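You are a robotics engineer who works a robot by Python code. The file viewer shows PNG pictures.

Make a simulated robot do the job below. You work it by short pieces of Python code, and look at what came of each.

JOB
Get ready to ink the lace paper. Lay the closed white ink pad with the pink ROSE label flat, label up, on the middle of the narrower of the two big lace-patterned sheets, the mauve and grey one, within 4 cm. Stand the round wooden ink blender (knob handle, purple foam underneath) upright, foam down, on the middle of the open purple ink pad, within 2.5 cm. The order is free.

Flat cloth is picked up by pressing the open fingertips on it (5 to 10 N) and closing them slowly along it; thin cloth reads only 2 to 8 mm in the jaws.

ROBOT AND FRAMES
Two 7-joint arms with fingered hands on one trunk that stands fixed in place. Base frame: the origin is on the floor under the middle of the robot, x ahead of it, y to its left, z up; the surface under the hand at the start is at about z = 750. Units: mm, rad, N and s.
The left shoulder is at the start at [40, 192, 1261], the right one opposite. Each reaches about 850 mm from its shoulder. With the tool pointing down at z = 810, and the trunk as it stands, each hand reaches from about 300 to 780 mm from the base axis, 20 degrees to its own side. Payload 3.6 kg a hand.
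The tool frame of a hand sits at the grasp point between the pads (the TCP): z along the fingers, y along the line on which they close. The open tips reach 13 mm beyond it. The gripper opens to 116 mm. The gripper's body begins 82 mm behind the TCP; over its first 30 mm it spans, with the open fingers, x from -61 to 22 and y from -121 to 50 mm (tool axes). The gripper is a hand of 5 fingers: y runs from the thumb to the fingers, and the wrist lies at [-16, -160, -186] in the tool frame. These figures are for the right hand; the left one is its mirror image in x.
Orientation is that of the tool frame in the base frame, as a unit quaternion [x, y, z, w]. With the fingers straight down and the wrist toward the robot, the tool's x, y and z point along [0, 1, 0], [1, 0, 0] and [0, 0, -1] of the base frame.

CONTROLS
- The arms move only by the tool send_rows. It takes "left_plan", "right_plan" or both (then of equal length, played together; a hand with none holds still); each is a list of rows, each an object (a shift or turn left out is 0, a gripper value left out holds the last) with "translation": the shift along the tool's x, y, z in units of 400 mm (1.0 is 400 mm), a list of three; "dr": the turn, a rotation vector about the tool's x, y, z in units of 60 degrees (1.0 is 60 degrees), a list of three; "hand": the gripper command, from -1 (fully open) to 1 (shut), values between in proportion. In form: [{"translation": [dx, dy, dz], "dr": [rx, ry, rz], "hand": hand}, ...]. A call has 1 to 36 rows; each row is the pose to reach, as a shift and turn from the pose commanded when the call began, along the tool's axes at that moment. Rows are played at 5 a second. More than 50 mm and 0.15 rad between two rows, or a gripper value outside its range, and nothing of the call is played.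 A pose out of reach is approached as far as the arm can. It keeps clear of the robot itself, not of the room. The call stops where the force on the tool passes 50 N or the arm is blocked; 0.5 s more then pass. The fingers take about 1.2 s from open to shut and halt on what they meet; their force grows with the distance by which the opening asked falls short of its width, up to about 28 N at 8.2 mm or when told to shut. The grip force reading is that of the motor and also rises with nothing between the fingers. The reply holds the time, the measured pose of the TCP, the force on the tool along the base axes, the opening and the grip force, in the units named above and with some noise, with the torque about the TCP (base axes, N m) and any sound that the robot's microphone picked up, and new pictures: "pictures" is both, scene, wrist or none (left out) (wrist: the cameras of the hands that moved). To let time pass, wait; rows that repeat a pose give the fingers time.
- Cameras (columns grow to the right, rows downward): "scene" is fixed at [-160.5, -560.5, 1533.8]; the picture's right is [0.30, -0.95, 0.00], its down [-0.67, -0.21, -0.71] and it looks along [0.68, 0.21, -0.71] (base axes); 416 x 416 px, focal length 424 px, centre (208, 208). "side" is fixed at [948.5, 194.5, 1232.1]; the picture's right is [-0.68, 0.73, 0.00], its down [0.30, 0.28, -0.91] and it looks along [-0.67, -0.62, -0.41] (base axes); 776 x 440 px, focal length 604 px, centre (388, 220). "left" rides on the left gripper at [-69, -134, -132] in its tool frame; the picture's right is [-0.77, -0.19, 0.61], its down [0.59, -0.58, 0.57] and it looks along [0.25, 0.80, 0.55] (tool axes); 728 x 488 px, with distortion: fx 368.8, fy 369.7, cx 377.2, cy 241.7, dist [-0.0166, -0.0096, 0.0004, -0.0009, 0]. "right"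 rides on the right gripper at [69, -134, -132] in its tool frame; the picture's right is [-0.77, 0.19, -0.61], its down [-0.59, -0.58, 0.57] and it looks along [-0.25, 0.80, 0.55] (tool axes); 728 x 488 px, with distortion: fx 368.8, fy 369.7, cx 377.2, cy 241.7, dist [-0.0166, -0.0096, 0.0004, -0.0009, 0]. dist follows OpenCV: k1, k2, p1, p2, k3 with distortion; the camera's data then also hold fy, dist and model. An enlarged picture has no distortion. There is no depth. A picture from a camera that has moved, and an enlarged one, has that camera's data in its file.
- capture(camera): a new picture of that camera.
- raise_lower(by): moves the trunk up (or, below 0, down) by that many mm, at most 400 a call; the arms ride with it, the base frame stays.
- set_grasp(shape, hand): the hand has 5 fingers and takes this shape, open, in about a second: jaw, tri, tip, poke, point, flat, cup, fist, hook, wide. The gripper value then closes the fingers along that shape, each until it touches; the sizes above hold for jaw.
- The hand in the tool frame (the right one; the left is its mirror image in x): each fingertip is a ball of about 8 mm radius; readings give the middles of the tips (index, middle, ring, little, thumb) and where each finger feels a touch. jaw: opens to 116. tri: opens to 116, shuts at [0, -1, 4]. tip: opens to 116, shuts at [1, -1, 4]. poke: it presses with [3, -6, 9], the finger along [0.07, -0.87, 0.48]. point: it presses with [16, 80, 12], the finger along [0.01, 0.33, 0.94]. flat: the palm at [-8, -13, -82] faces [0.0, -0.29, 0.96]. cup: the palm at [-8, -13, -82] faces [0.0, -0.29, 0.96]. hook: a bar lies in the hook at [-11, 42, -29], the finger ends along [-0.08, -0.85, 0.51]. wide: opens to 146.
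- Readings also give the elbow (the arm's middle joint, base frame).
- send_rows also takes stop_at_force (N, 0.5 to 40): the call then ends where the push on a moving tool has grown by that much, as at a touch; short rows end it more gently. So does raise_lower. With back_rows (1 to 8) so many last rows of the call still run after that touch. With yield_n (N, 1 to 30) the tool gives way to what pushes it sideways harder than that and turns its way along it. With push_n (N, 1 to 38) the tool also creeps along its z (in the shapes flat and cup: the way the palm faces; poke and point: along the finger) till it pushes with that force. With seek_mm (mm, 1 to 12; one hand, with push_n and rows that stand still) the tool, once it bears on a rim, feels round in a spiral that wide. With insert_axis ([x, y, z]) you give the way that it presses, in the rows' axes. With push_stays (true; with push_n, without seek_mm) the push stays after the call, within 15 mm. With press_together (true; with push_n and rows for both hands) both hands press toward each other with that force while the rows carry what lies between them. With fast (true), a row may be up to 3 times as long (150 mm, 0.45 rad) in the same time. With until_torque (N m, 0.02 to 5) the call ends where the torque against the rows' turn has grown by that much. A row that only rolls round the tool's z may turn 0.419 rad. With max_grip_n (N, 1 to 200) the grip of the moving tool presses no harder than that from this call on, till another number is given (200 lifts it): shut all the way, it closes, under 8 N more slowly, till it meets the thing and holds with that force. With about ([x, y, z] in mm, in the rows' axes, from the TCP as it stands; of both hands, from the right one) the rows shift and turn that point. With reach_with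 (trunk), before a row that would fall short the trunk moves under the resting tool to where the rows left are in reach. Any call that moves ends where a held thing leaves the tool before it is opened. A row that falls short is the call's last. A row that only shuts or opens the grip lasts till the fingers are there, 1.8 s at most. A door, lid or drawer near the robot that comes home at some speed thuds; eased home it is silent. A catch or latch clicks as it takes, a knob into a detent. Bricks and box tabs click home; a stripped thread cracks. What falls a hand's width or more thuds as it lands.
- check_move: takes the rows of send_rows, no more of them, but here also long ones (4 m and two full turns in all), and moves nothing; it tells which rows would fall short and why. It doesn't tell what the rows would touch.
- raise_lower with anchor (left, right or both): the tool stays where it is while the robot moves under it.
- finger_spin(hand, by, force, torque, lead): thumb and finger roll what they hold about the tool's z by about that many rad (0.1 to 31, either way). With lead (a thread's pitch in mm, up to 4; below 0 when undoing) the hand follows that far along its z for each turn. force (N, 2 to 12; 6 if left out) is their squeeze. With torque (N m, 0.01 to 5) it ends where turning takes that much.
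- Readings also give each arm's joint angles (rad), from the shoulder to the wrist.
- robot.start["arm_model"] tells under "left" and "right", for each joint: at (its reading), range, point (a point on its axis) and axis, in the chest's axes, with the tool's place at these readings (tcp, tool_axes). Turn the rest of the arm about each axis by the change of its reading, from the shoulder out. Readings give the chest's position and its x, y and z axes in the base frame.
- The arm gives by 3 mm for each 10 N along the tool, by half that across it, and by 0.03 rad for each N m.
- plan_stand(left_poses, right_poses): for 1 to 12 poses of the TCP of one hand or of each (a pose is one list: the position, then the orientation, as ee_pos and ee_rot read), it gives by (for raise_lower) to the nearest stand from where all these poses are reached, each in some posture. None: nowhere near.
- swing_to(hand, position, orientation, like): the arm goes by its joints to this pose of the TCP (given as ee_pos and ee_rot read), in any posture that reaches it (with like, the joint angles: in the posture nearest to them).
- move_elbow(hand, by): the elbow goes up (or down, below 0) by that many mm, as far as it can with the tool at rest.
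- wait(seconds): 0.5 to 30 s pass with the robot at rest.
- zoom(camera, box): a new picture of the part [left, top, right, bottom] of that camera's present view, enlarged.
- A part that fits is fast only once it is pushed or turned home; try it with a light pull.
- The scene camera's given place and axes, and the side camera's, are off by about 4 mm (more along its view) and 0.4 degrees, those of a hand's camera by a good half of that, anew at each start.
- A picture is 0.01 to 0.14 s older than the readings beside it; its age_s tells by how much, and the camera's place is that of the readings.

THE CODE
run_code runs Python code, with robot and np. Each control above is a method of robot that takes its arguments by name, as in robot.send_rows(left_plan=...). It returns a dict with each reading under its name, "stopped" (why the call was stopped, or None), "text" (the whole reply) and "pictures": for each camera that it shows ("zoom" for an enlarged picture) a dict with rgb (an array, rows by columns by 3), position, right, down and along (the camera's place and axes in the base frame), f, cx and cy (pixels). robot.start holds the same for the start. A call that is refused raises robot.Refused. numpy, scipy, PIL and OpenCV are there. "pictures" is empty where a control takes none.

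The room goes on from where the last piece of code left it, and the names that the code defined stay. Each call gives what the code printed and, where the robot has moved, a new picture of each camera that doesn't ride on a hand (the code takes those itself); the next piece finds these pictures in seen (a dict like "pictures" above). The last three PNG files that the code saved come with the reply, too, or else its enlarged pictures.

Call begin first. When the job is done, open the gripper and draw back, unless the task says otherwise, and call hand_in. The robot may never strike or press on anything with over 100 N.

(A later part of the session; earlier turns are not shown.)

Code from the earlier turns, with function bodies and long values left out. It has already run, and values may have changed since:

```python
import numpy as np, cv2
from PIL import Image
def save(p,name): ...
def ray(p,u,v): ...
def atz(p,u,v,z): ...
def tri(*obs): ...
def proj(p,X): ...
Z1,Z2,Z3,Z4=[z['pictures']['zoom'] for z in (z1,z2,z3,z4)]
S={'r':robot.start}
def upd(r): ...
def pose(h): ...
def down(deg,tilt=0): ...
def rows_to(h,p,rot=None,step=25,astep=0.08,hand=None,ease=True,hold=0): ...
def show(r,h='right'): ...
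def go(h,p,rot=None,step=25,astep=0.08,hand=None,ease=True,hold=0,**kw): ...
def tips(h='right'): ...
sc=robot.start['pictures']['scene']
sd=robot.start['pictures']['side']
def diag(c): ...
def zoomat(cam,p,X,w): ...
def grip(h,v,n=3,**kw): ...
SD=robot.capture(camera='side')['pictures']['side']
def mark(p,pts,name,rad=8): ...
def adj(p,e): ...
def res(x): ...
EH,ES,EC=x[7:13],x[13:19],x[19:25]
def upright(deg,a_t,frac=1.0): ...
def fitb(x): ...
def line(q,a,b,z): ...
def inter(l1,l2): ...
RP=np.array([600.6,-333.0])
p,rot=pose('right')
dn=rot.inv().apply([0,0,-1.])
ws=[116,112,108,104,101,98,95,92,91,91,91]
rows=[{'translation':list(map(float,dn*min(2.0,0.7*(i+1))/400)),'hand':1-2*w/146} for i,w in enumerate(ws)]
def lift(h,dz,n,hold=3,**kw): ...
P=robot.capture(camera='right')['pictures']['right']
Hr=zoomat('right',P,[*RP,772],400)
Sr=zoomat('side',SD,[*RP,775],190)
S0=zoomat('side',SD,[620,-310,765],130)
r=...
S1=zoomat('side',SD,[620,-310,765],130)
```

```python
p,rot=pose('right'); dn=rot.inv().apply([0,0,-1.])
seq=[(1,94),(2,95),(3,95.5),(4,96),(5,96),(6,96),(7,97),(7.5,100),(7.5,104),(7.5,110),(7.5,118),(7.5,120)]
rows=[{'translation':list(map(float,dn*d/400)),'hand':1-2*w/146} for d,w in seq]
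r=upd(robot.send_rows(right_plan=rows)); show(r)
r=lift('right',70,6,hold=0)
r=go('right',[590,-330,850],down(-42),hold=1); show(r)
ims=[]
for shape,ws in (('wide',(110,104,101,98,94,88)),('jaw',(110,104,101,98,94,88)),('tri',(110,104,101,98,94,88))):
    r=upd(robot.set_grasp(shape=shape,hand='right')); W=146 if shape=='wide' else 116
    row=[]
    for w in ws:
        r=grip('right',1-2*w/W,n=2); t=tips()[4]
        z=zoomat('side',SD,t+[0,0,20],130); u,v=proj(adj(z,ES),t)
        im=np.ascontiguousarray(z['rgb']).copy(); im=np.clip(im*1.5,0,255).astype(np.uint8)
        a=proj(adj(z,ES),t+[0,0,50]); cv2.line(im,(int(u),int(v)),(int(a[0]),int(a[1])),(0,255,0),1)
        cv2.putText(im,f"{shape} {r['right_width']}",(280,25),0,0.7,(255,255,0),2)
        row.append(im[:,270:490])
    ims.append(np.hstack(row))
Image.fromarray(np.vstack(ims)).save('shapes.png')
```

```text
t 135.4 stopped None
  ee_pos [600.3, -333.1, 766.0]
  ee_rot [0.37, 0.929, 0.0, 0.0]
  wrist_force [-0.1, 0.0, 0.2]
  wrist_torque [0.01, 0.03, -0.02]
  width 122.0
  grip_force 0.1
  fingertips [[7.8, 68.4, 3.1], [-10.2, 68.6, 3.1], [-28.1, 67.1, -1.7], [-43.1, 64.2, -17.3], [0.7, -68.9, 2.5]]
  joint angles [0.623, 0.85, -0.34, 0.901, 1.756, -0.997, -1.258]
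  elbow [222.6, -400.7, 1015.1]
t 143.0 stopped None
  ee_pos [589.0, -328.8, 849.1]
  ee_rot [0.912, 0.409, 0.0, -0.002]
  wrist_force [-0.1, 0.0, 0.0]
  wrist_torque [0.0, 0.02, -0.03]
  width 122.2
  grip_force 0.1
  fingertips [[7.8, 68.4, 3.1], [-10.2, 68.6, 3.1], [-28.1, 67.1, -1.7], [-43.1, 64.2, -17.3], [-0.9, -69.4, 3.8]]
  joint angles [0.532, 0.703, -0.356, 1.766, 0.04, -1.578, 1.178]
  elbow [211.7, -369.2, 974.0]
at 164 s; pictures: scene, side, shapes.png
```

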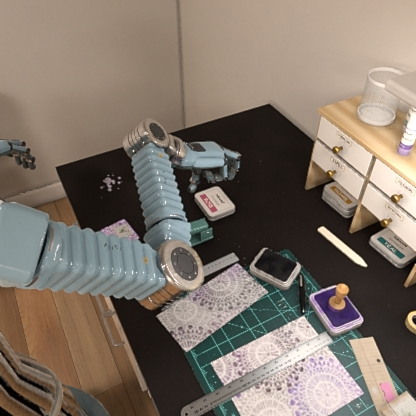

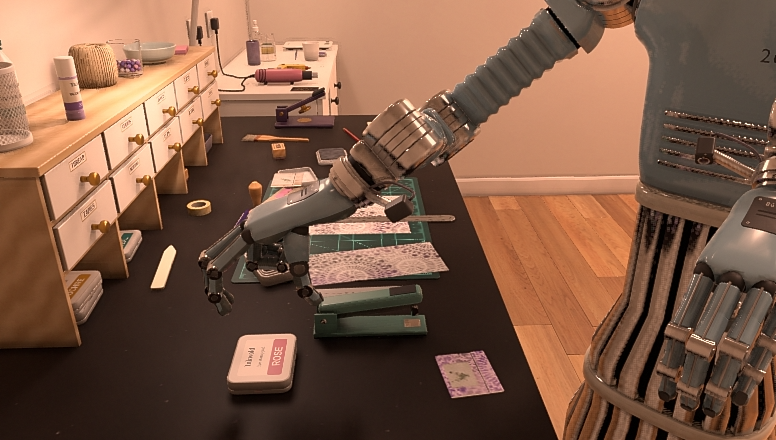

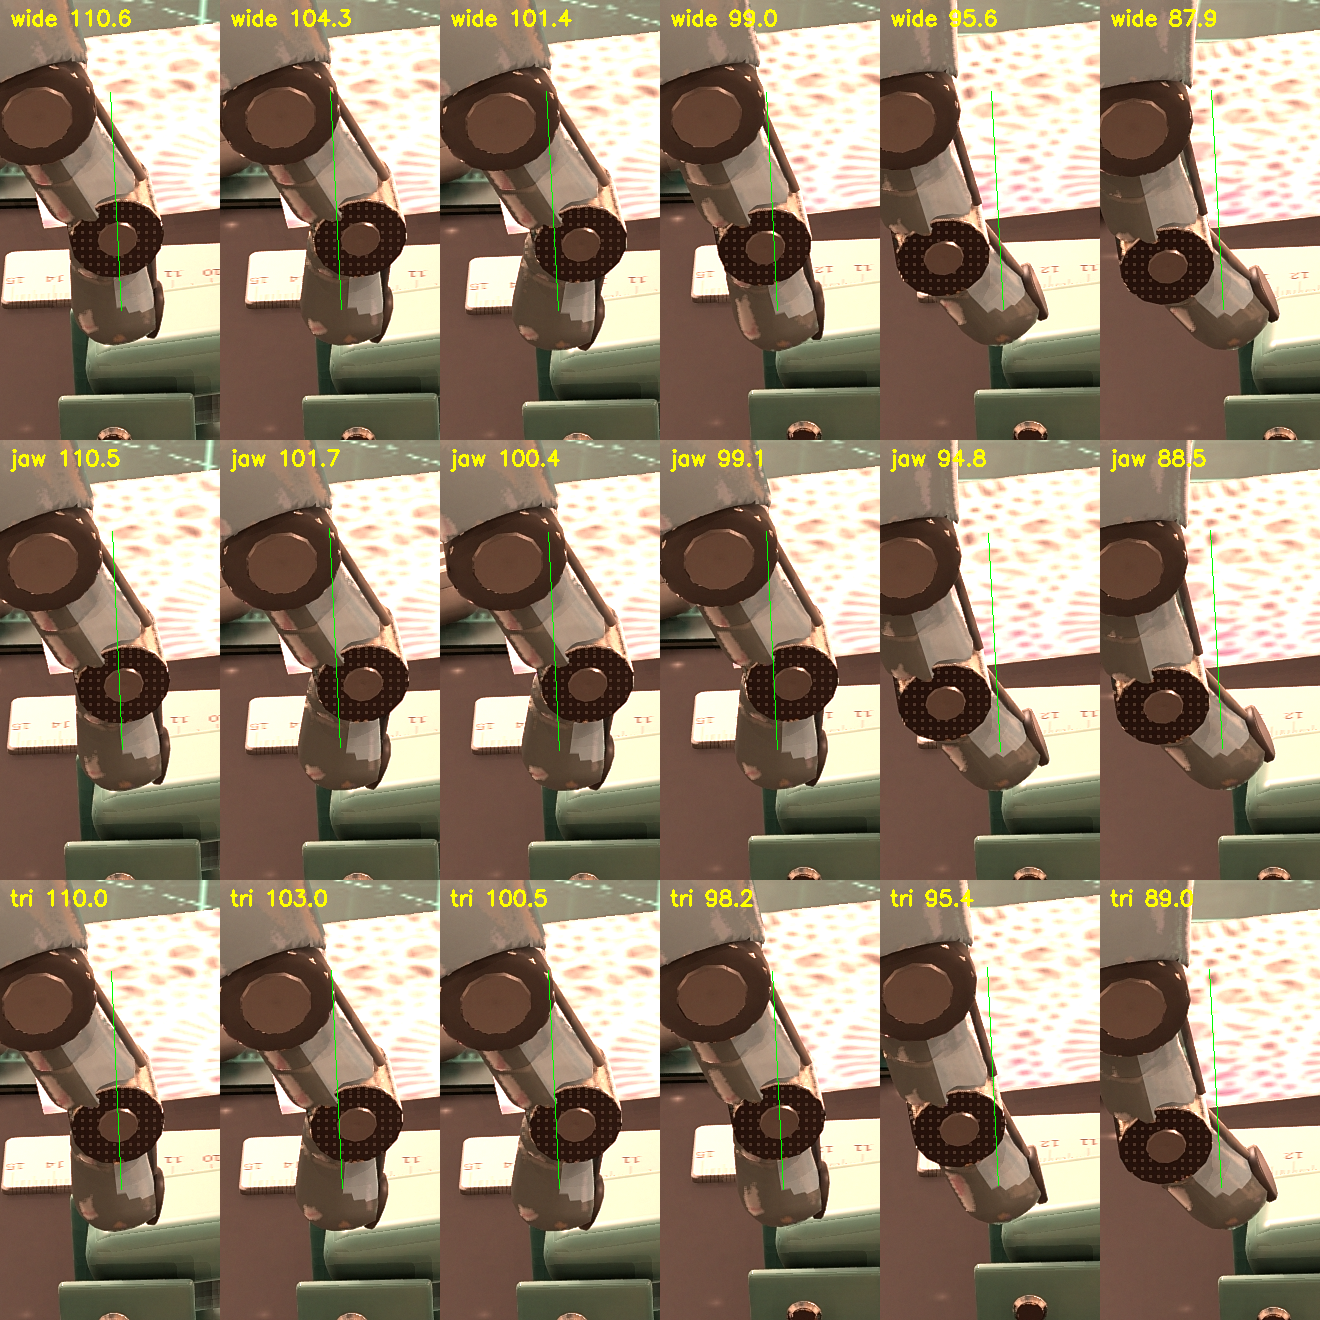

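```python
r=upd(robot.set_grasp(shape='jaw',hand='right'))
RR=down(-43.5); RP=np.array([602.5,-334.0])
r=go('right',[*RP,815],RR,hold=2,hand=1-2*104/116); print(r['right_ee_pos'],r['right_width'])
r=go('right',[*RP,766],RR,step=8,hold=2,stop_at_force=3); show(r)
Sr=zoomat('side',SD,[*RP,775],190); save(Sr,'sz0.png')
if r['stopped'] is None:
    rows=[{'hand':1-2*w/116} for w in (98,93,88,84,80,77,75,74,74)]
    r=upd(robot.send_rows(right_plan=rows,max_grip_n=3)); show(r)
    Sr=zoomat('side',SD,[*RP,775],190); save(Sr,'sz.png')
```

```text
[604.4, -334.3, 814.8] 102.8
t 168.6 stopped None
  ee_pos [601.6, -335.5, 766.4]
  ee_rot [0.919, 0.394, 0.003, -0.001]
  wrist_force [-0.8, -0.3, -0.6]
  wrist_torque [0.02, 0.05, 0.02]
  width 102.7
  grip_force 0.0
  fingertips [[8.7, 60.2, 5.6], [-9.9, 59.8, 3.7], [-28.9, 61.1, 0.4], [-44.1, 63.1, -16.9], [0.6, -59.6, 3.9]]
  joint angles [0.506, 0.62, -0.426, 1.524, -0.068, -1.365, 1.281]
  elbow [204.7, -347.0, 955.4]
t 172.6 stopped None
  ee_pos [601.5, -335.5, 766.8]
  ee_rot [0.919, 0.394, 0.002, -0.002]
  wrist_force [0.2, -0.7, 0.9]
  wrist_torque [0.06, 0.08, -0.03]
  width 76.1
  grip_force 3.1
  fingertips [[7.9, 45.9, 3.4], [-9.6, 46.0, 4.0], [-27.3, 45.9, -0.9], [-42.7, 43.5, -16.3], [-0.1, -47.2, 5.1]]
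  joint angles [0.506, 0.62, -0.424, 1.524, -0.066, -1.365, 1.279]
  elbow [204.7, -347.0, 955.4]
  right_touch [[8.3, 38.6, 4.3], [-9.2, 39.7, 3.6], [-26.6, 39.2, -0.3], None, [2.2, -35.8, -1.9]]
at 173 s; pictures: scene, side, sz0.png, sz.png
```

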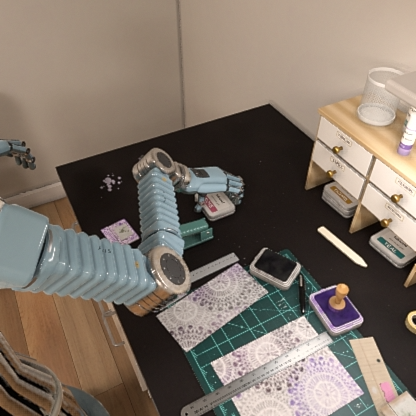

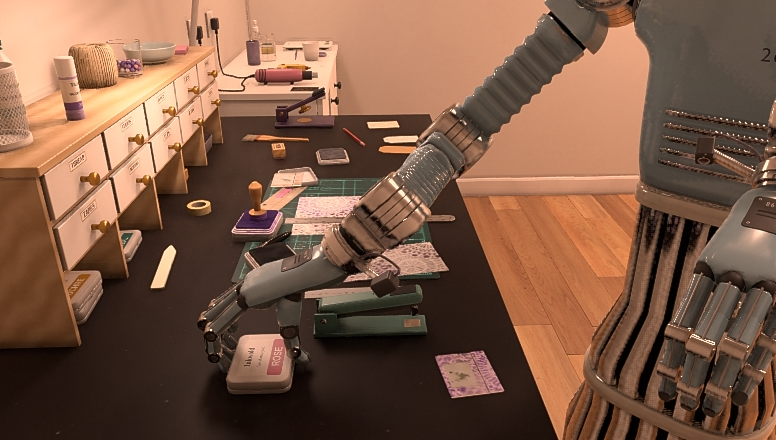

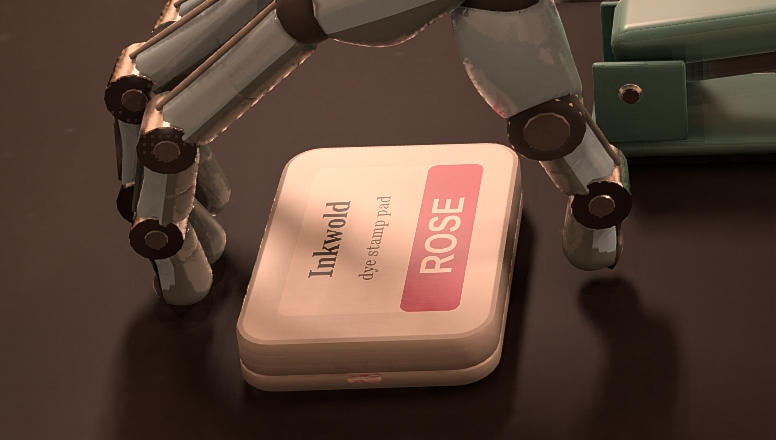

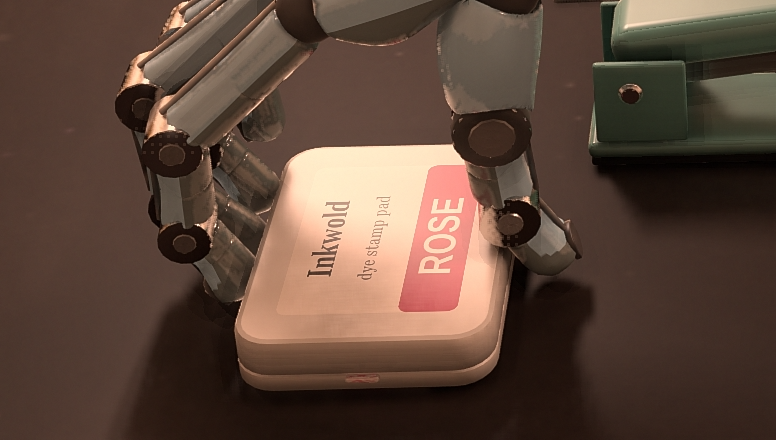

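```python
p,rot=pose('right')
print(robot.check_move(right_plan=rows_to('right',[628,-352,766],down(-55)))['text'][:120])
r=go('right',[628,-352,766.3],down(-55),step=4,hold=1,stop_at_force=6); show(r)
rows=[{'hand':1-2*w/116} for w in (80,85,90,96,104,108)]
r=upd(robot.send_rows(right_plan=rows))
r=lift('right',75,6,hold=0)
r=upd(robot.set_grasp(shape='wide',hand='right'))
r=go('right',[615,-385,850],down(0),hold=2,hand=1-2*128/146,pictures='wrist'); show(r)
P=r['pictures']['right']
Hr=zoomat('right',P,[628,-352,765],330); save(Hr,'rz.png')
Sr=zoomat('side',SD,[628,-352,765],150); save(Sr,'sz.png')
```

```text
every row is in reach
right fingertips at the last pose, as now bent (base frame): [[661.0, -384.0, 762.0], [646.0, -394
t 175.4 stopped None
  ee_pos [628.5, -350.2, 767.0]
  ee_rot [0.954, 0.3, -0.002, 0.002]
  wrist_force [-1.3, 0.2, 1.8]
  wrist_torque [0.03, 0.05, 0.03]
  width 76.2
  grip_force 2.8
  fingertips [[7.9, 45.9, 3.4], [-9.6, 46.0, 4.0], [-27.3, 45.9, -0.9], [-42.7, 43.5, -16.3], [-0.1, -47.2, 5.1]]
  joint angles [0.648, 0.527, -0.408, 1.279, -0.138, -1.429, 1.37]
  elbow [245.3, -315.4, 960.0]
  right_touch [[7.5, 38.8, 4.1], [-10.0, 38.9, 4.1], [-27.9, 38.8, -0.7], None, [2.4, -36.0, -2.2]]
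t 185.2 stopped None
  ee_pos [614.2, -386.2, 849.7]
  ee_rot [0.709, 0.705, 0.003, 0.002]
  wrist_force [-0.6, 0.1, -0.3]
  wrist_torque [-0.01, -0.01, -0.03]
  width 131.2
  grip_force 3.3
  fingertips [[9.2, 71.0, 0.6], [-10.8, 72.7, 1.0], [-27.2, 72.0, -3.5], [-43.4, 67.5, -22.3], [0.2, -74.7, -1.2]]
  joint angles [0.435, 1.052, -0.304, 1.548, 0.822, -0.803, 0.368]
  elbow [167.4, -453.1, 1036.5]
at 185 s; pictures: scene, side, rz.png, sz.png
```

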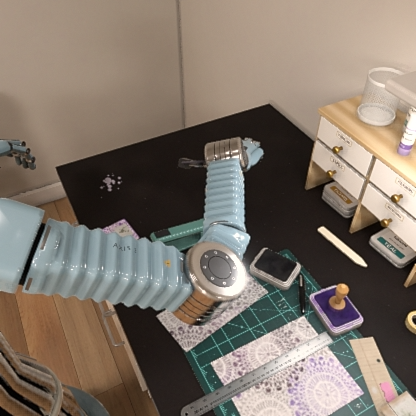

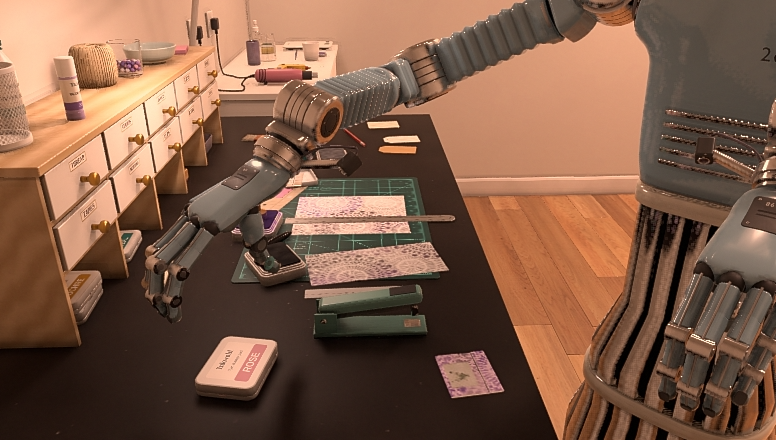

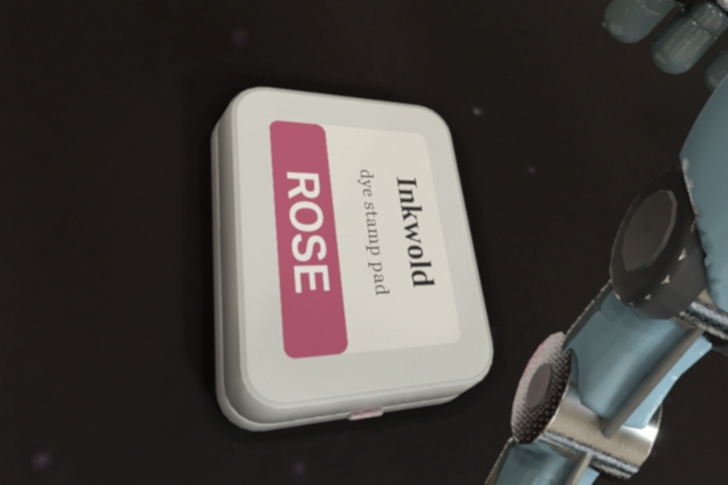

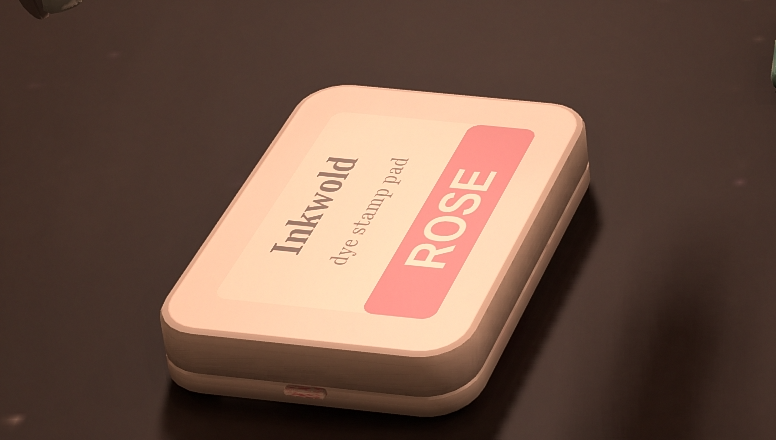

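```python
def rect(q,c,z,ang=0,half=70,s=5):
    a=np.radians(ang); ey=np.array([np.cos(a),np.sin(a),0]); ex=np.array([-np.sin(a),np.cos(a),0])
    g=(np.arange(2*half*s)-half*s)/s
    U,V=np.meshgrid(g,g)
    X=np.array([c[0],c[1],z])-V[...,None]*ey-U[...,None]*ex
    d=X-q['position']; w=d@q['along']
    mu=q['cx']+q['f']*(d@q['right'])/w; mv=q['cy']+q['f']*(d@q['down'])/w
    im=cv2.remap(np.ascontiguousarray(q['rgb']),mu.astype('f4'),mv.astype('f4'),cv2.INTER_LINEAR)
    return im
def outline(im,L=97,Wd=75,rad=11,s=5,half=70):
    pts=[]
    for k,(sx,sy) in enumerate([(1,1),(-1,1),(-1,-1),(1,-1)]):
        for t in np.linspace(0,np.pi/2,10)+k*np.pi/2:
            pts.append([(sx*(Wd/2-rad)+rad*np.cos(t)+half)*s,(sy*(L/2-rad)+rad*np.sin(t)+half)*s])
    cv2.polylines(im,[np.int32(np.round(pts))],True,(0,255,0),1); return im
Hq,Sq=adj(Hr,EH),adj(Sr,ES)
for q,E in ((Sq,[((350,86),(555,104)),((584,130),(470,330)),((425,357),(190,333)),((163,305),(303,100))]),(Hq,[((262,88),(420,105)),((450,128),(493,355)),((470,390),(272,407)),((240,380),(229,110))])):
    ls=[line(q,*e,768.5) for e in E]; cs=np.array([inter(ls[i],ls[(i+1)%4]) for i in range(4)])
    print(cs.mean(0),[round(np.linalg.norm(cs[i]-cs[(i+1)%4]),1) for i in range(4)],[round(np.degrees(np.arctan2(*(l[1]-l[0])[::-1])),1) for l in ls])
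c=[629,-351.5]
Image.fromarray(np.hstack([outline(rect(q,c,768.5,34.5)) for q in (Hq,Sq)])).save('rect.png')
```

```text
[ 629.  -351.4] [np.float64(95.9), np.float64(71.8), np.float64(95.6), np.float64(73.7)] [np.float64(124.8), np.float64(32.9), np.float64(-55.5), np.float64(-146.0)]
[ 630.5 -350.5] [np.float64(99.8), np.float64(74.4), np.float64(95.0), np.float64(75.9)] [np.float64(-55.0), np.float64(-146.5), np.float64(121.4), np.float64(34.5)]
at 185 s; pictures: rect.png
```

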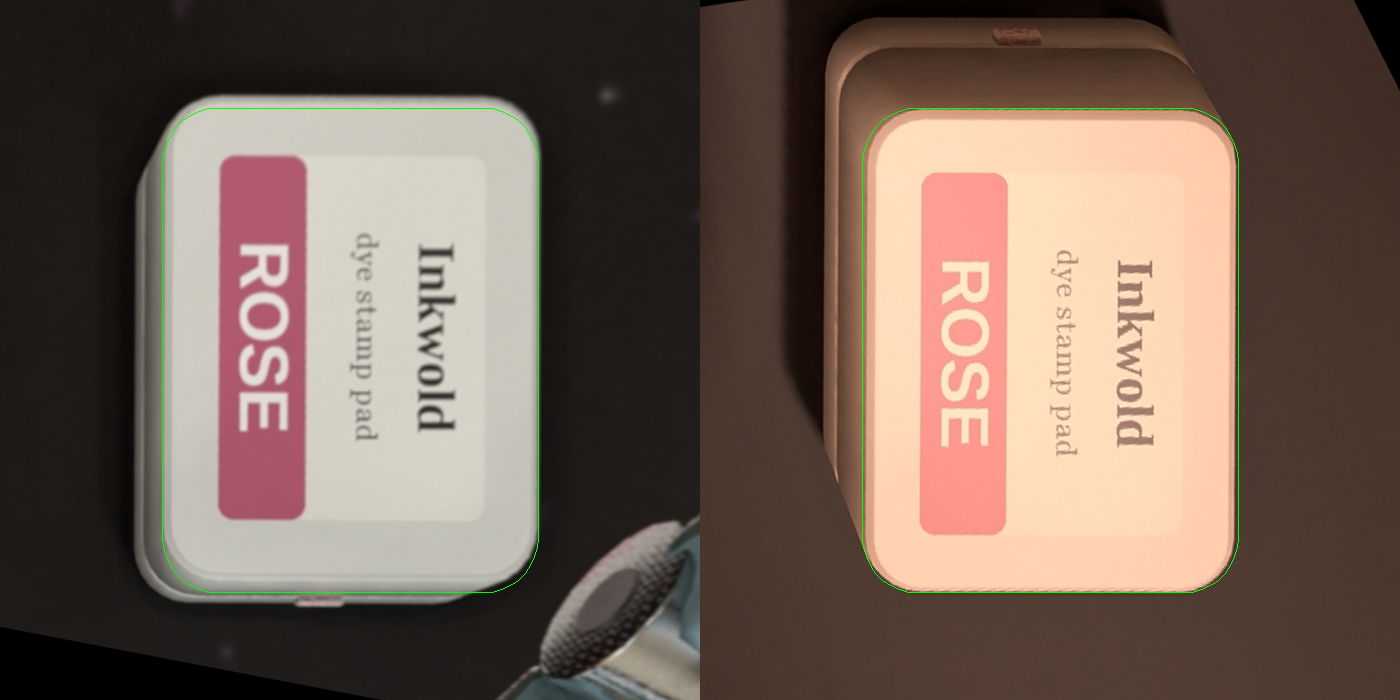

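```python
def fine(h,p,rot,tol=0.9,n=3,**kw):
    # small corrections measured against the read pose
    for _ in range(n):
        q,_r=pose(h)
        if np.linalg.norm(q-np.array(p))<tol: break
        go(h,p,rot,step=3,hold=2,**kw)
    return S['r']
RP=np.array([629.1,-350.7]); RR=down(-0.5)
r=go('right',[*RP,800],RR,hold=2,hand=1-2*124/146,max_grip_n=8); print(r['right_ee_pos'],r['right_width'])
r=go('right',[*RP,778],RR,step=8,hold=2,stop_at_force=3); print(r['right_ee_pos'],r['stopped'])
r=go('right',[*RP,765],RR,step=3,hold=2,stop_at_force=3); print(r['right_ee_pos'],r['stopped'])
r=fine('right',[*RP,765],RR,stop_at_force=3); show(r); print(tips())
P=robot.capture(camera='right')['pictures']['right']
Hr=zoomat('right',P,[*RP,765],400); save(Hr,'rz.png')
Sr=zoomat('side',SD,[*RP,775],190); save(Sr,'sz.png')
```

```text
[628.8, -351.2, 801.4] 123.6
[629.2, -349.3, 776.6] None
[629.0, -351.1, 766.4] None
t 192.6 stopped None
  ee_pos [631.2, -351.2, 764.4]
  ee_rot [0.709, 0.705, -0.001, 0.002]
  wrist_force [-0.5, -0.2, -0.2]
  wrist_torque [0.03, -0.03, -0.03]
  width 122.9
  grip_force 0.1
  fingertips [[8.1, 69.9, 2.9], [-10.2, 69.2, 3.0], [-28.1, 71.2, -2.9], [-43.8, 67.0, -21.3], [0.2, -71.5, 3.2]]
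  joint angles [0.466, 0.852, -0.393, 1.367, 0.641, -0.679, 0.377]
  elbow [187.3, -406.8, 994.2]
[[ 701.1 -343.5  761.6]
 [ 700.3 -361.8  761.5]
 [ 702.2 -379.7  767.5]
 [ 697.9 -395.3  786. ]
 [ 559.7 -350.6  761.1]]
at 193 s; pictures: scene, side, rz.png, sz.png
```

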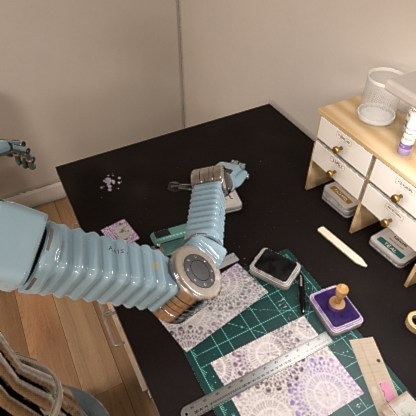

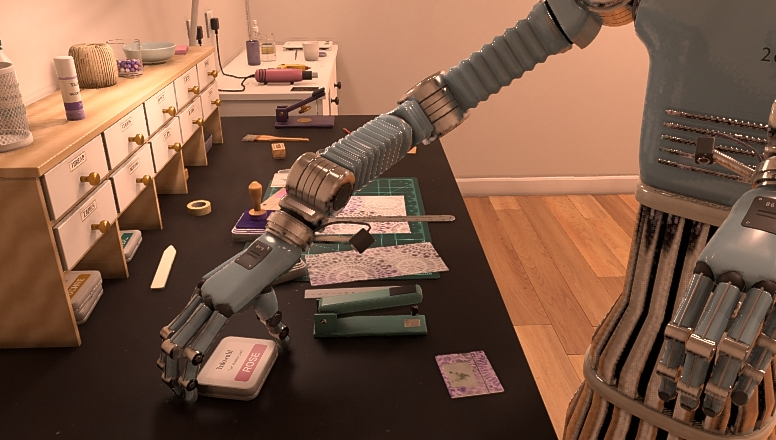

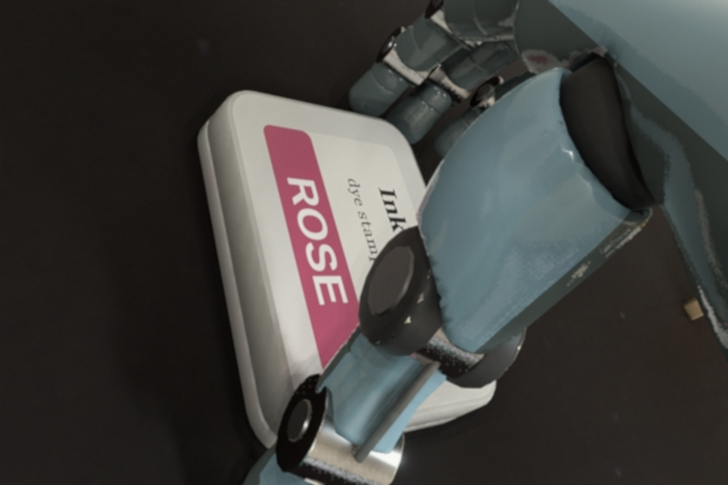

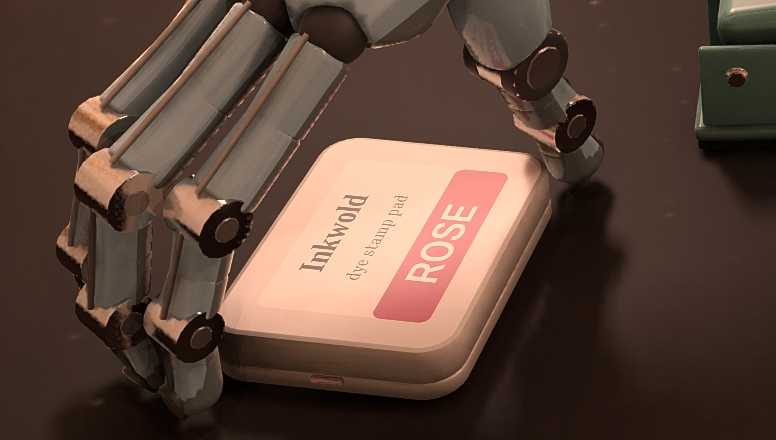

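```python
rows=[{'hand':1-2*w/146} for w in (119,116,113,110,107,104,102,100.5,100.5,100.5)]
r=upd(robot.send_rows(right_plan=rows,max_grip_n=8,pictures='wrist')); show(r); print(r.get('right_mean force'))
P=r['pictures']['right']
Hr=zoomat('right',P,[*RP,765],400); save(Hr,'rz.png')
Sr=zoomat('side',SD,[*RP,775],190); save(Sr,'sz.png')
```

```text
t 195.3 stopped None
  ee_pos [631.3, -351.0, 764.3]
  ee_rot [0.709, 0.705, -0.001, 0.002]
  wrist_force [-0.7, -0.1, -0.1]
  wrist_torque [-0.01, 0.01, -0.03]
  width 106.4
  grip_force 7.8
  fingertips [[9.0, 59.7, 4.3], [-10.0, 62.6, 5.1], [-28.1, 55.1, -1.1], [-43.4, 57.8, -16.7], [-0.3, -60.9, 4.0]]
  joint angles [0.466, 0.852, -0.393, 1.365, 0.641, -0.679, 0.377]
  elbow [187.3, -406.8, 994.2]
  right_touch [[6.1, 54.5, 5.4], [-5.5, 57.0, 5.1], None, None, [1.2, -55.2, 3.9]]
[0.04, 0.09, 0.19]
at 195 s; pictures: scene, side, rz.png, sz.png
```

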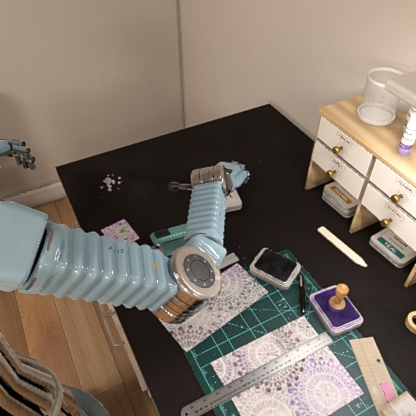

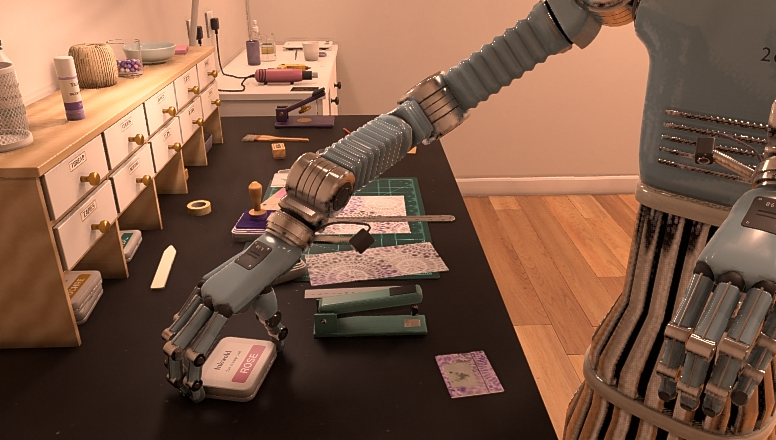

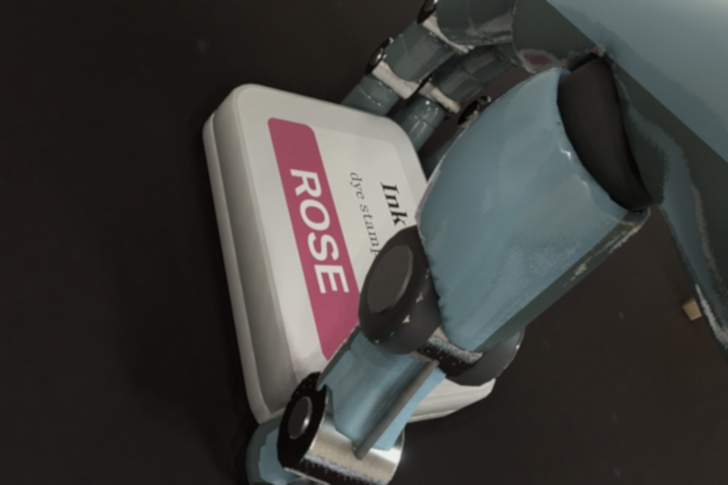

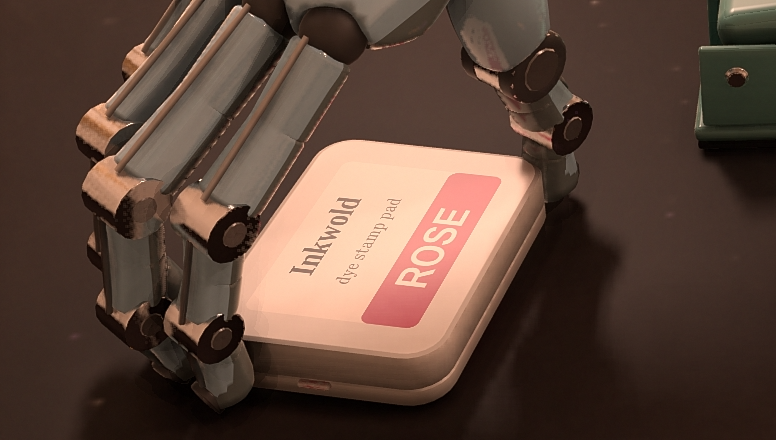

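```python
def brief(r): print(r['clock'],r['stopped'],r['right_ee_pos'],r.get('right_mean force'),r['right_width'],r['right_grip_force'],r.get('right_touch'))
r=lift('right',11,5,hold=2); brief(r)
S0=zoomat('side',SD,[*RP,775],190)
for k in range(3):
    r=upd(robot.wait(seconds=1.5)); brief(r)
S1=zoomat('side',SD,[*RP,775],190)
Image.fromarray(np.vstack([S0['rgb'],S1['rgb']])).save('cmp.png')
P=robot.capture(camera='right')['pictures']['right']
Hr=zoomat('right',P,[*RP,775],400); save(Hr,'rz.png')
```

```text
196.8 None [631.3, -350.1, 775.1] [-0.21, 0.19, -0.34] 106.8 7.7 [[5.1, 55.2, 4.5], [-7.1, 57.4, 5.5], None, None, [1.3, -55.4, 3.8]]
198.3 None [631.2, -350.1, 774.9] [0.02, -0.11, -0.47] 106.8 7.5 [[4.3, 54.9, 5.6], [-7.0, 56.3, 5.6], None, None, [1.5, -55.2, 3.8]]
199.8 None [631.2, -350.1, 774.9] [0.0, -0.04, -0.73] 106.8 8.4 [[4.8, 54.5, 4.6], [-6.9, 56.5, 5.5], None, None, [0.6, -54.8, 3.5]]
201.3 None [631.2, -350.1, 774.9] [-0.13, 0.06, -0.81] 106.8 8.0 [[4.3, 55.3, 6.0], [-7.3, 56.7, 5.9], None, None, [0.9, -54.3, 4.0]]
at 201 s; pictures: scene, side, cmp.png, rz.png
```

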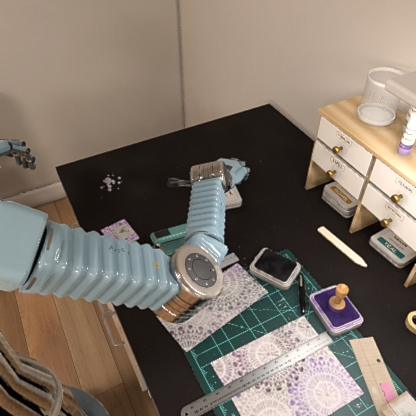

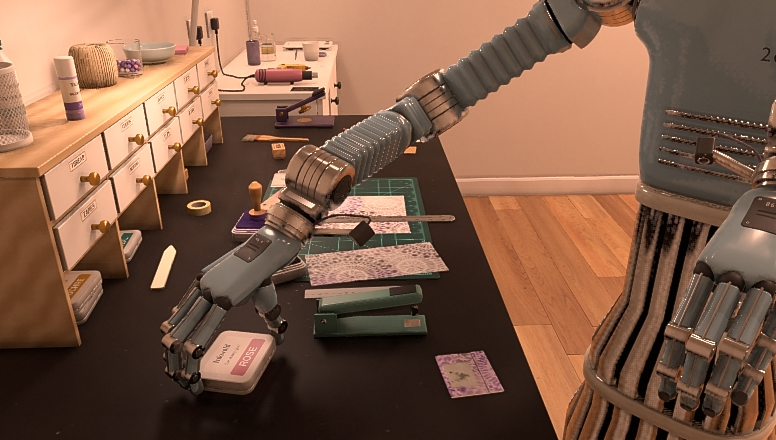

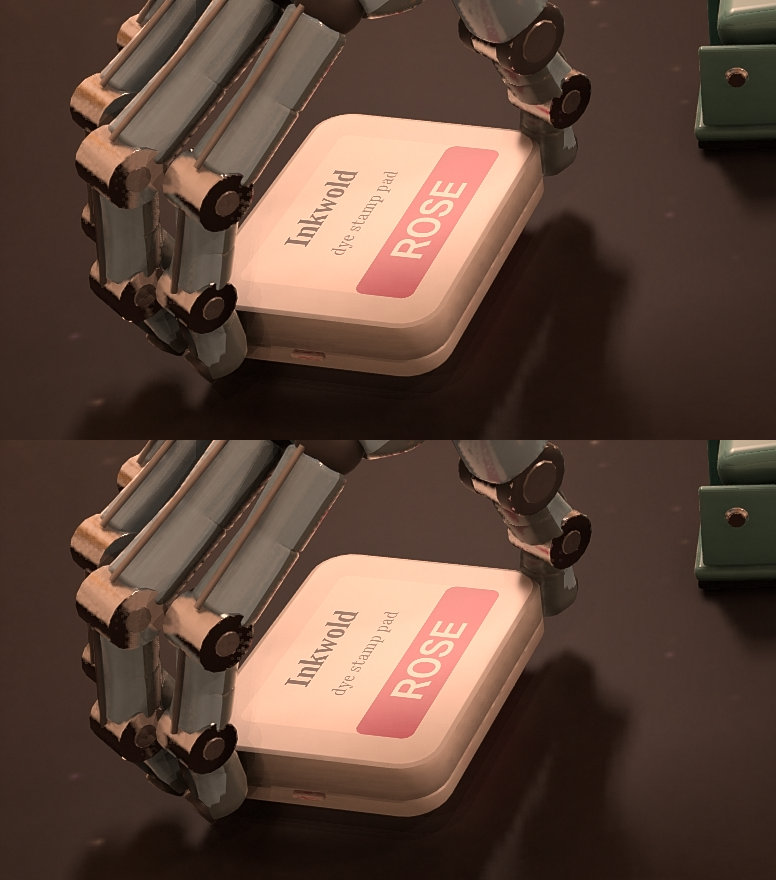

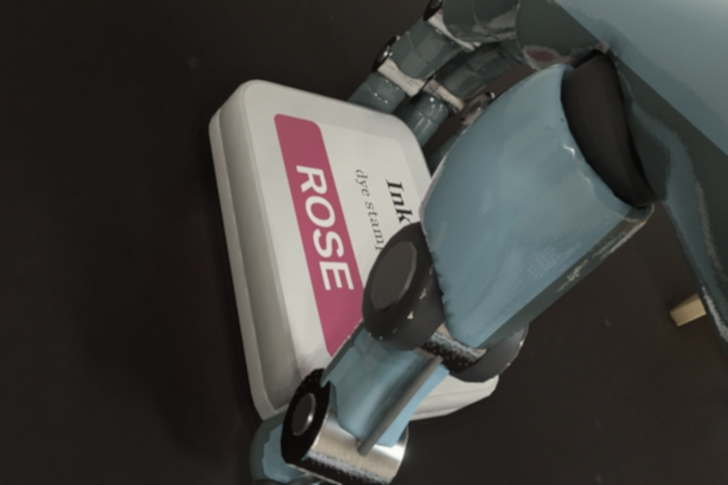

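```python
cs=[tri((adj(Z2,EC),*a),(adj(Z4,ES),*b))[0] for a,b in [((171,152),(298,332)),((221,202),(279,237)),((80,305),(671,195)),((28,243),(731,283))]]
SH=np.mean(cs,0); print(np.array(cs),SH)
RS=down(-68)
c=robot.check_move(right_plan=rows_to('right',[SH[0],SH[1],768],RS)); print(c['text'][:300])
if c['text'].startswith('every'):
    r=lift('right',60,8,hold=0); brief(r)
    r=go('right',[480,-420,835],down(-30),step=14,astep=0.05); brief(r)
    r=go('right',[SH[0],SH[1],830],RS,step=14,astep=0.05); brief(r)
    r=go('right',[SH[0],SH[1],782],RS,step=8,hold=2,stop_at_force=3,pictures='wrist'); show(r)
    P=r['pictures']['right']; save(P,'r.png')
    Sr=zoomat('side',SD,[SH[0],SH[1],775],200); save(Sr,'sz.png')
```

```text
[[ 434.1 -442.5  755.2]
 [ 376.8 -522.9  756.6]
 [ 194.9 -400.1  757.8]
 [ 250.9 -314.5  756.6]] [ 314.2 -420.   756.6]
every row is in reach
right fingertips at the last pose, as now bent (base frame): [[342.0, -471.0, 764.0], [326.0, -480.0, 764.0], [307.0, -480.0, 770.0], [293.0, -489.0, 785.0], [290.0, -362.0, 766.0]]
203.3 None [632.0, -351.0, 835.3] None 103.9 7.9 [[5.8, 54.4, 5.2], [-5.8, 56.7, 4.8], None, None, [-0.9, -54.4, 2.4]]
207.3 None [478.9, -419.6, 835.1] None 105.6 8.0 [[4.6, 55.2, 4.9], [-6.4, 57.5, 5.1], None, None, [1.5, -55.2, 2.6]]
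211.8 None [315.1, -420.1, 828.6] None 106.0 7.7 [[6.1, 55.7, 4.9], [-6.4, 57.0, 5.2], None, None, [1.7, -54.8, 3.3]]
t 214.6 stopped None
  ee_pos [311.8, -420.9, 781.2]
  ee_rot [0.981, 0.192, 0.0, -0.002]
  wrist_force [0.6, -0.5, -0.6]
  wrist_torque [-0.03, -0.04, 0.01]
  width 103.9
  grip_force 8.3
  fingertips [[8.4, 60.4, 4.5], [-9.7, 61.4, 5.0], [-28.1, 55.1, -1.1], [-43.4, 57.8, -16.7], [-0.7, -59.4, 3.2]]
  joint angles [-0.274, 0.705, -0.122, 2.295, -0.225, -1.721, 1.506]
  elbow [-29.9, -388.6, 949.8]
  right_touch [[5.5, 55.6, 5.4], [-5.5, 57.0, 5.0], None, None, [1.2, -55.4, 4.3]]
at 215 s; pictures: scene, side, r.png, sz.png
```

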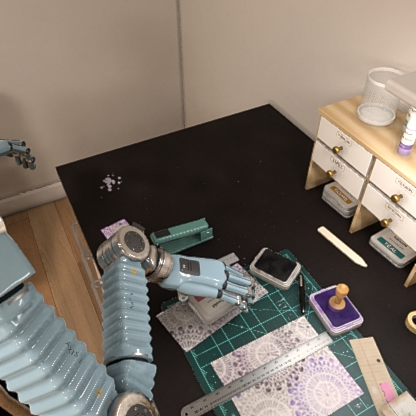

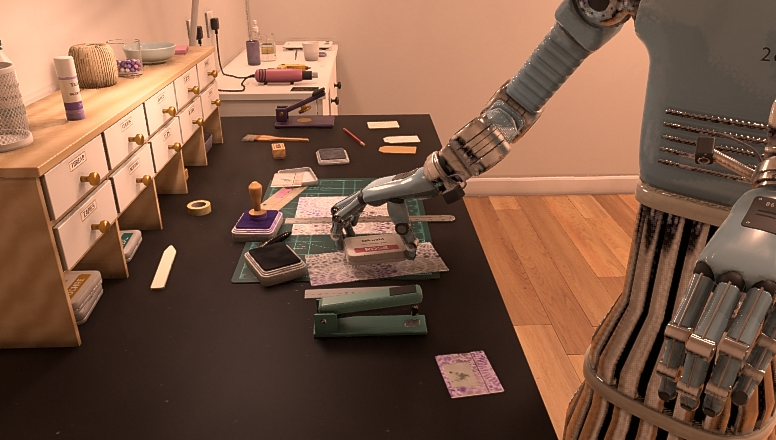

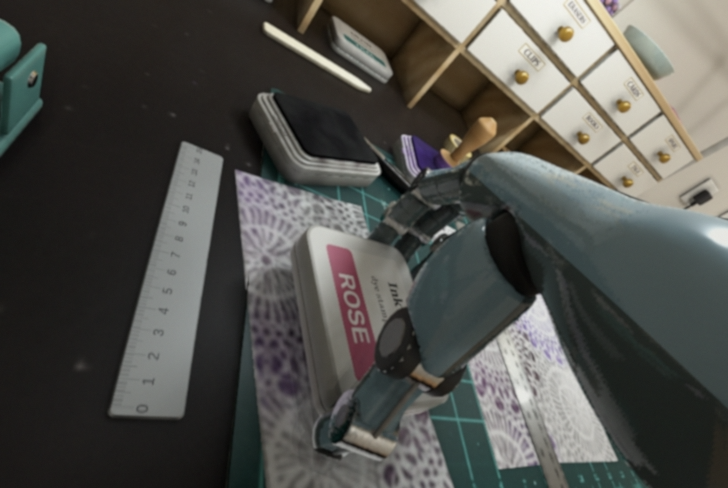

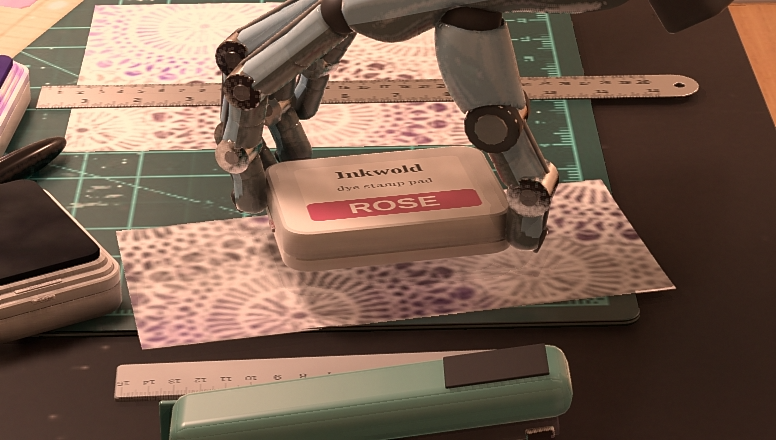

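```python
r=go('right',[313.5,-422,760],RS,step=1.3,ease=False,stop_at_force=2.0); show(r)
r=upd(robot.wait(seconds=0.6)); brief(r)
Sr=zoomat('side',SD,[SH[0],SH[1],775],200); save(Sr,'sz0.png')
if r['right_ee_pos'][2]<772:
    p,rot=pose('right'); up=rot.inv().apply([0,0,1.])
    seq=[(0,104),(0,107),(0.3,110),(0.8,113),(1.5,117),(2,121),(2.5,125),(3,126)]
    rows=[{'translation':list(map(float,up*d/400)),'hand':1-2*w/146} for d,w in seq]
    r=upd(robot.send_rows(right_plan=rows)); brief(r)
    Sr=zoomat('side',SD,[SH[0],SH[1],775],200); save(Sr,'sz.png')
```

```text
t 217.9 stopped stopped in row 14 (right hand): the force on the tool changed by as much as was asked; the commanded pose now lies on the row's line, as far along as the tool got
  ee_pos [313.9, -420.7, 766.5]
  ee_rot [0.981, 0.192, 0.0, -0.001]
  wrist_force [0.7, 0.3, -1.2]
  wrist_torque [-0.03, 0.01, 0.0]
  width 103.1
  grip_force 8.3
  fingertips [[9.0, 59.7, 4.9], [-10.4, 61.3, 3.5], [-28.1, 55.1, -1.1], [-44.0, 56.5, -15.9], [0.1, -60.1, 4.3]]
  joint angles [-0.272, 0.688, -0.143, 2.25, -0.25, -1.681, 1.52]
  elbow [-30.8, -384.4, 947.3]
  right_touch [[5.9, 56.0, 4.8], [-7.2, 57.0, 3.6], None, None, [1.3, -54.2, 4.1]]
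218.5 None [314.3, -420.7, 766.5] [-0.22, -0.49, 0.25] 103.1 8.3 [[6.0, 54.6, 4.7], [-7.6, 56.5, 4.4], None, None, [0.8, -53.2, 4.1]]
220.8 None [313.2, -421.3, 769.7] None 125.1 0.1 None
at 221 s; pictures: scene, side, sz0.png, sz.png
```

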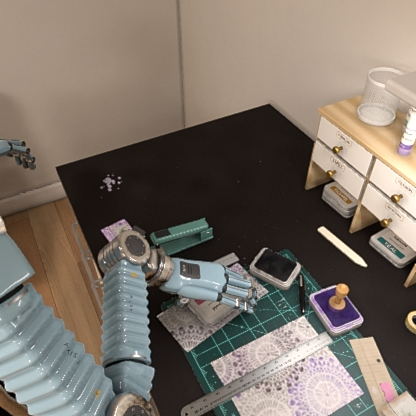

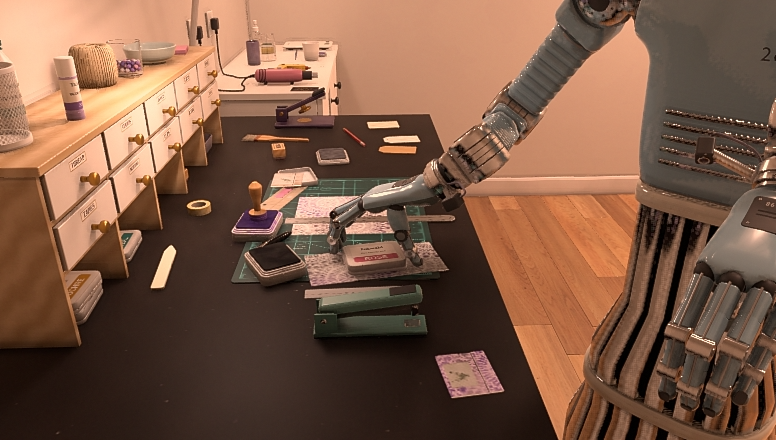

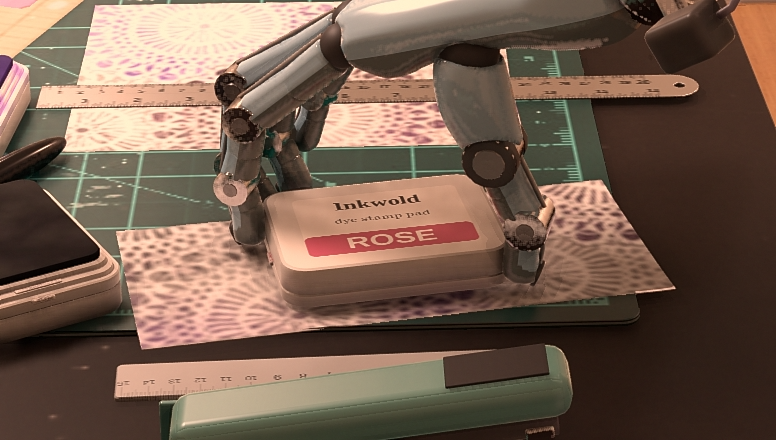

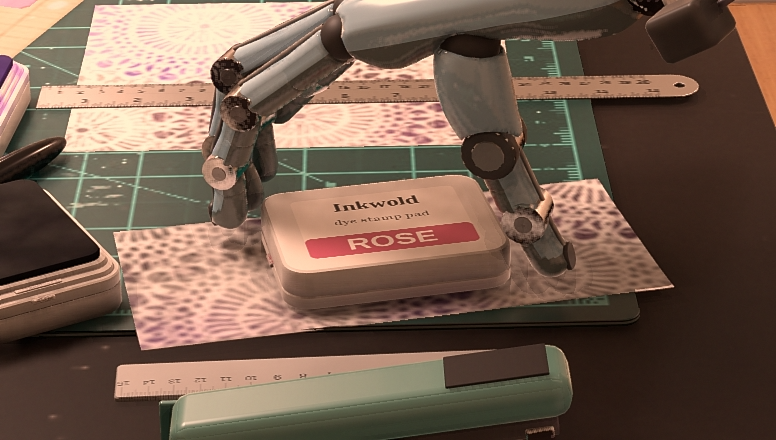

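```python
r=lift('right',40,8,hold=0,stop_at_force=3); brief(r)
r=lift('right',90,6,hold=0); brief(r)
r=upd(robot.raise_lower(by=80)); brief(r)
r=go('right',[400,-230,1000],down(-10),hand=-1); brief(r)
r=upd(robot.wait(seconds=2))
SD2=robot.capture(camera='side')['pictures']['side']; SC2=robot.capture(camera='scene')['pictures']['scene']
F1=robot.zoom(camera='scene',box=[140,230,380,416])['pictures']['zoom']
F2=robot.zoom(camera='side',box=[220,170,460,310])['pictures']['zoom']
save(F1,'f1.png'); save(F2,'f2.png')
d=np.abs(SD2['rgb'].astype(int)-sd['rgb'].astype(int)).sum(2); d2=np.abs(SC2['rgb'].astype(int)-sc['rgb'].astype(int)).sum(2)
D=np.zeros((440,776+416),np.uint8); D[:,:776]=np.clip(d*2,0,255); D[:416,776:]=np.clip(d2*2,0,255); Image.fromarray(D).save('diff.png')
```

```text
222.8 None [313.4, -422.7, 809.9] None 125.7 0.0 None
224.2 None [314.7, -421.5, 877.6] None 125.7 0.1 None
225.7 None [315.4, -421.9, 955.1] None 125.7 0.1 None
227.2 None [324.4, -400.3, 961.1] None 145.8 0.1 None
at 229 s; pictures: scene, side, f1.png, f2.png, diff.png
```

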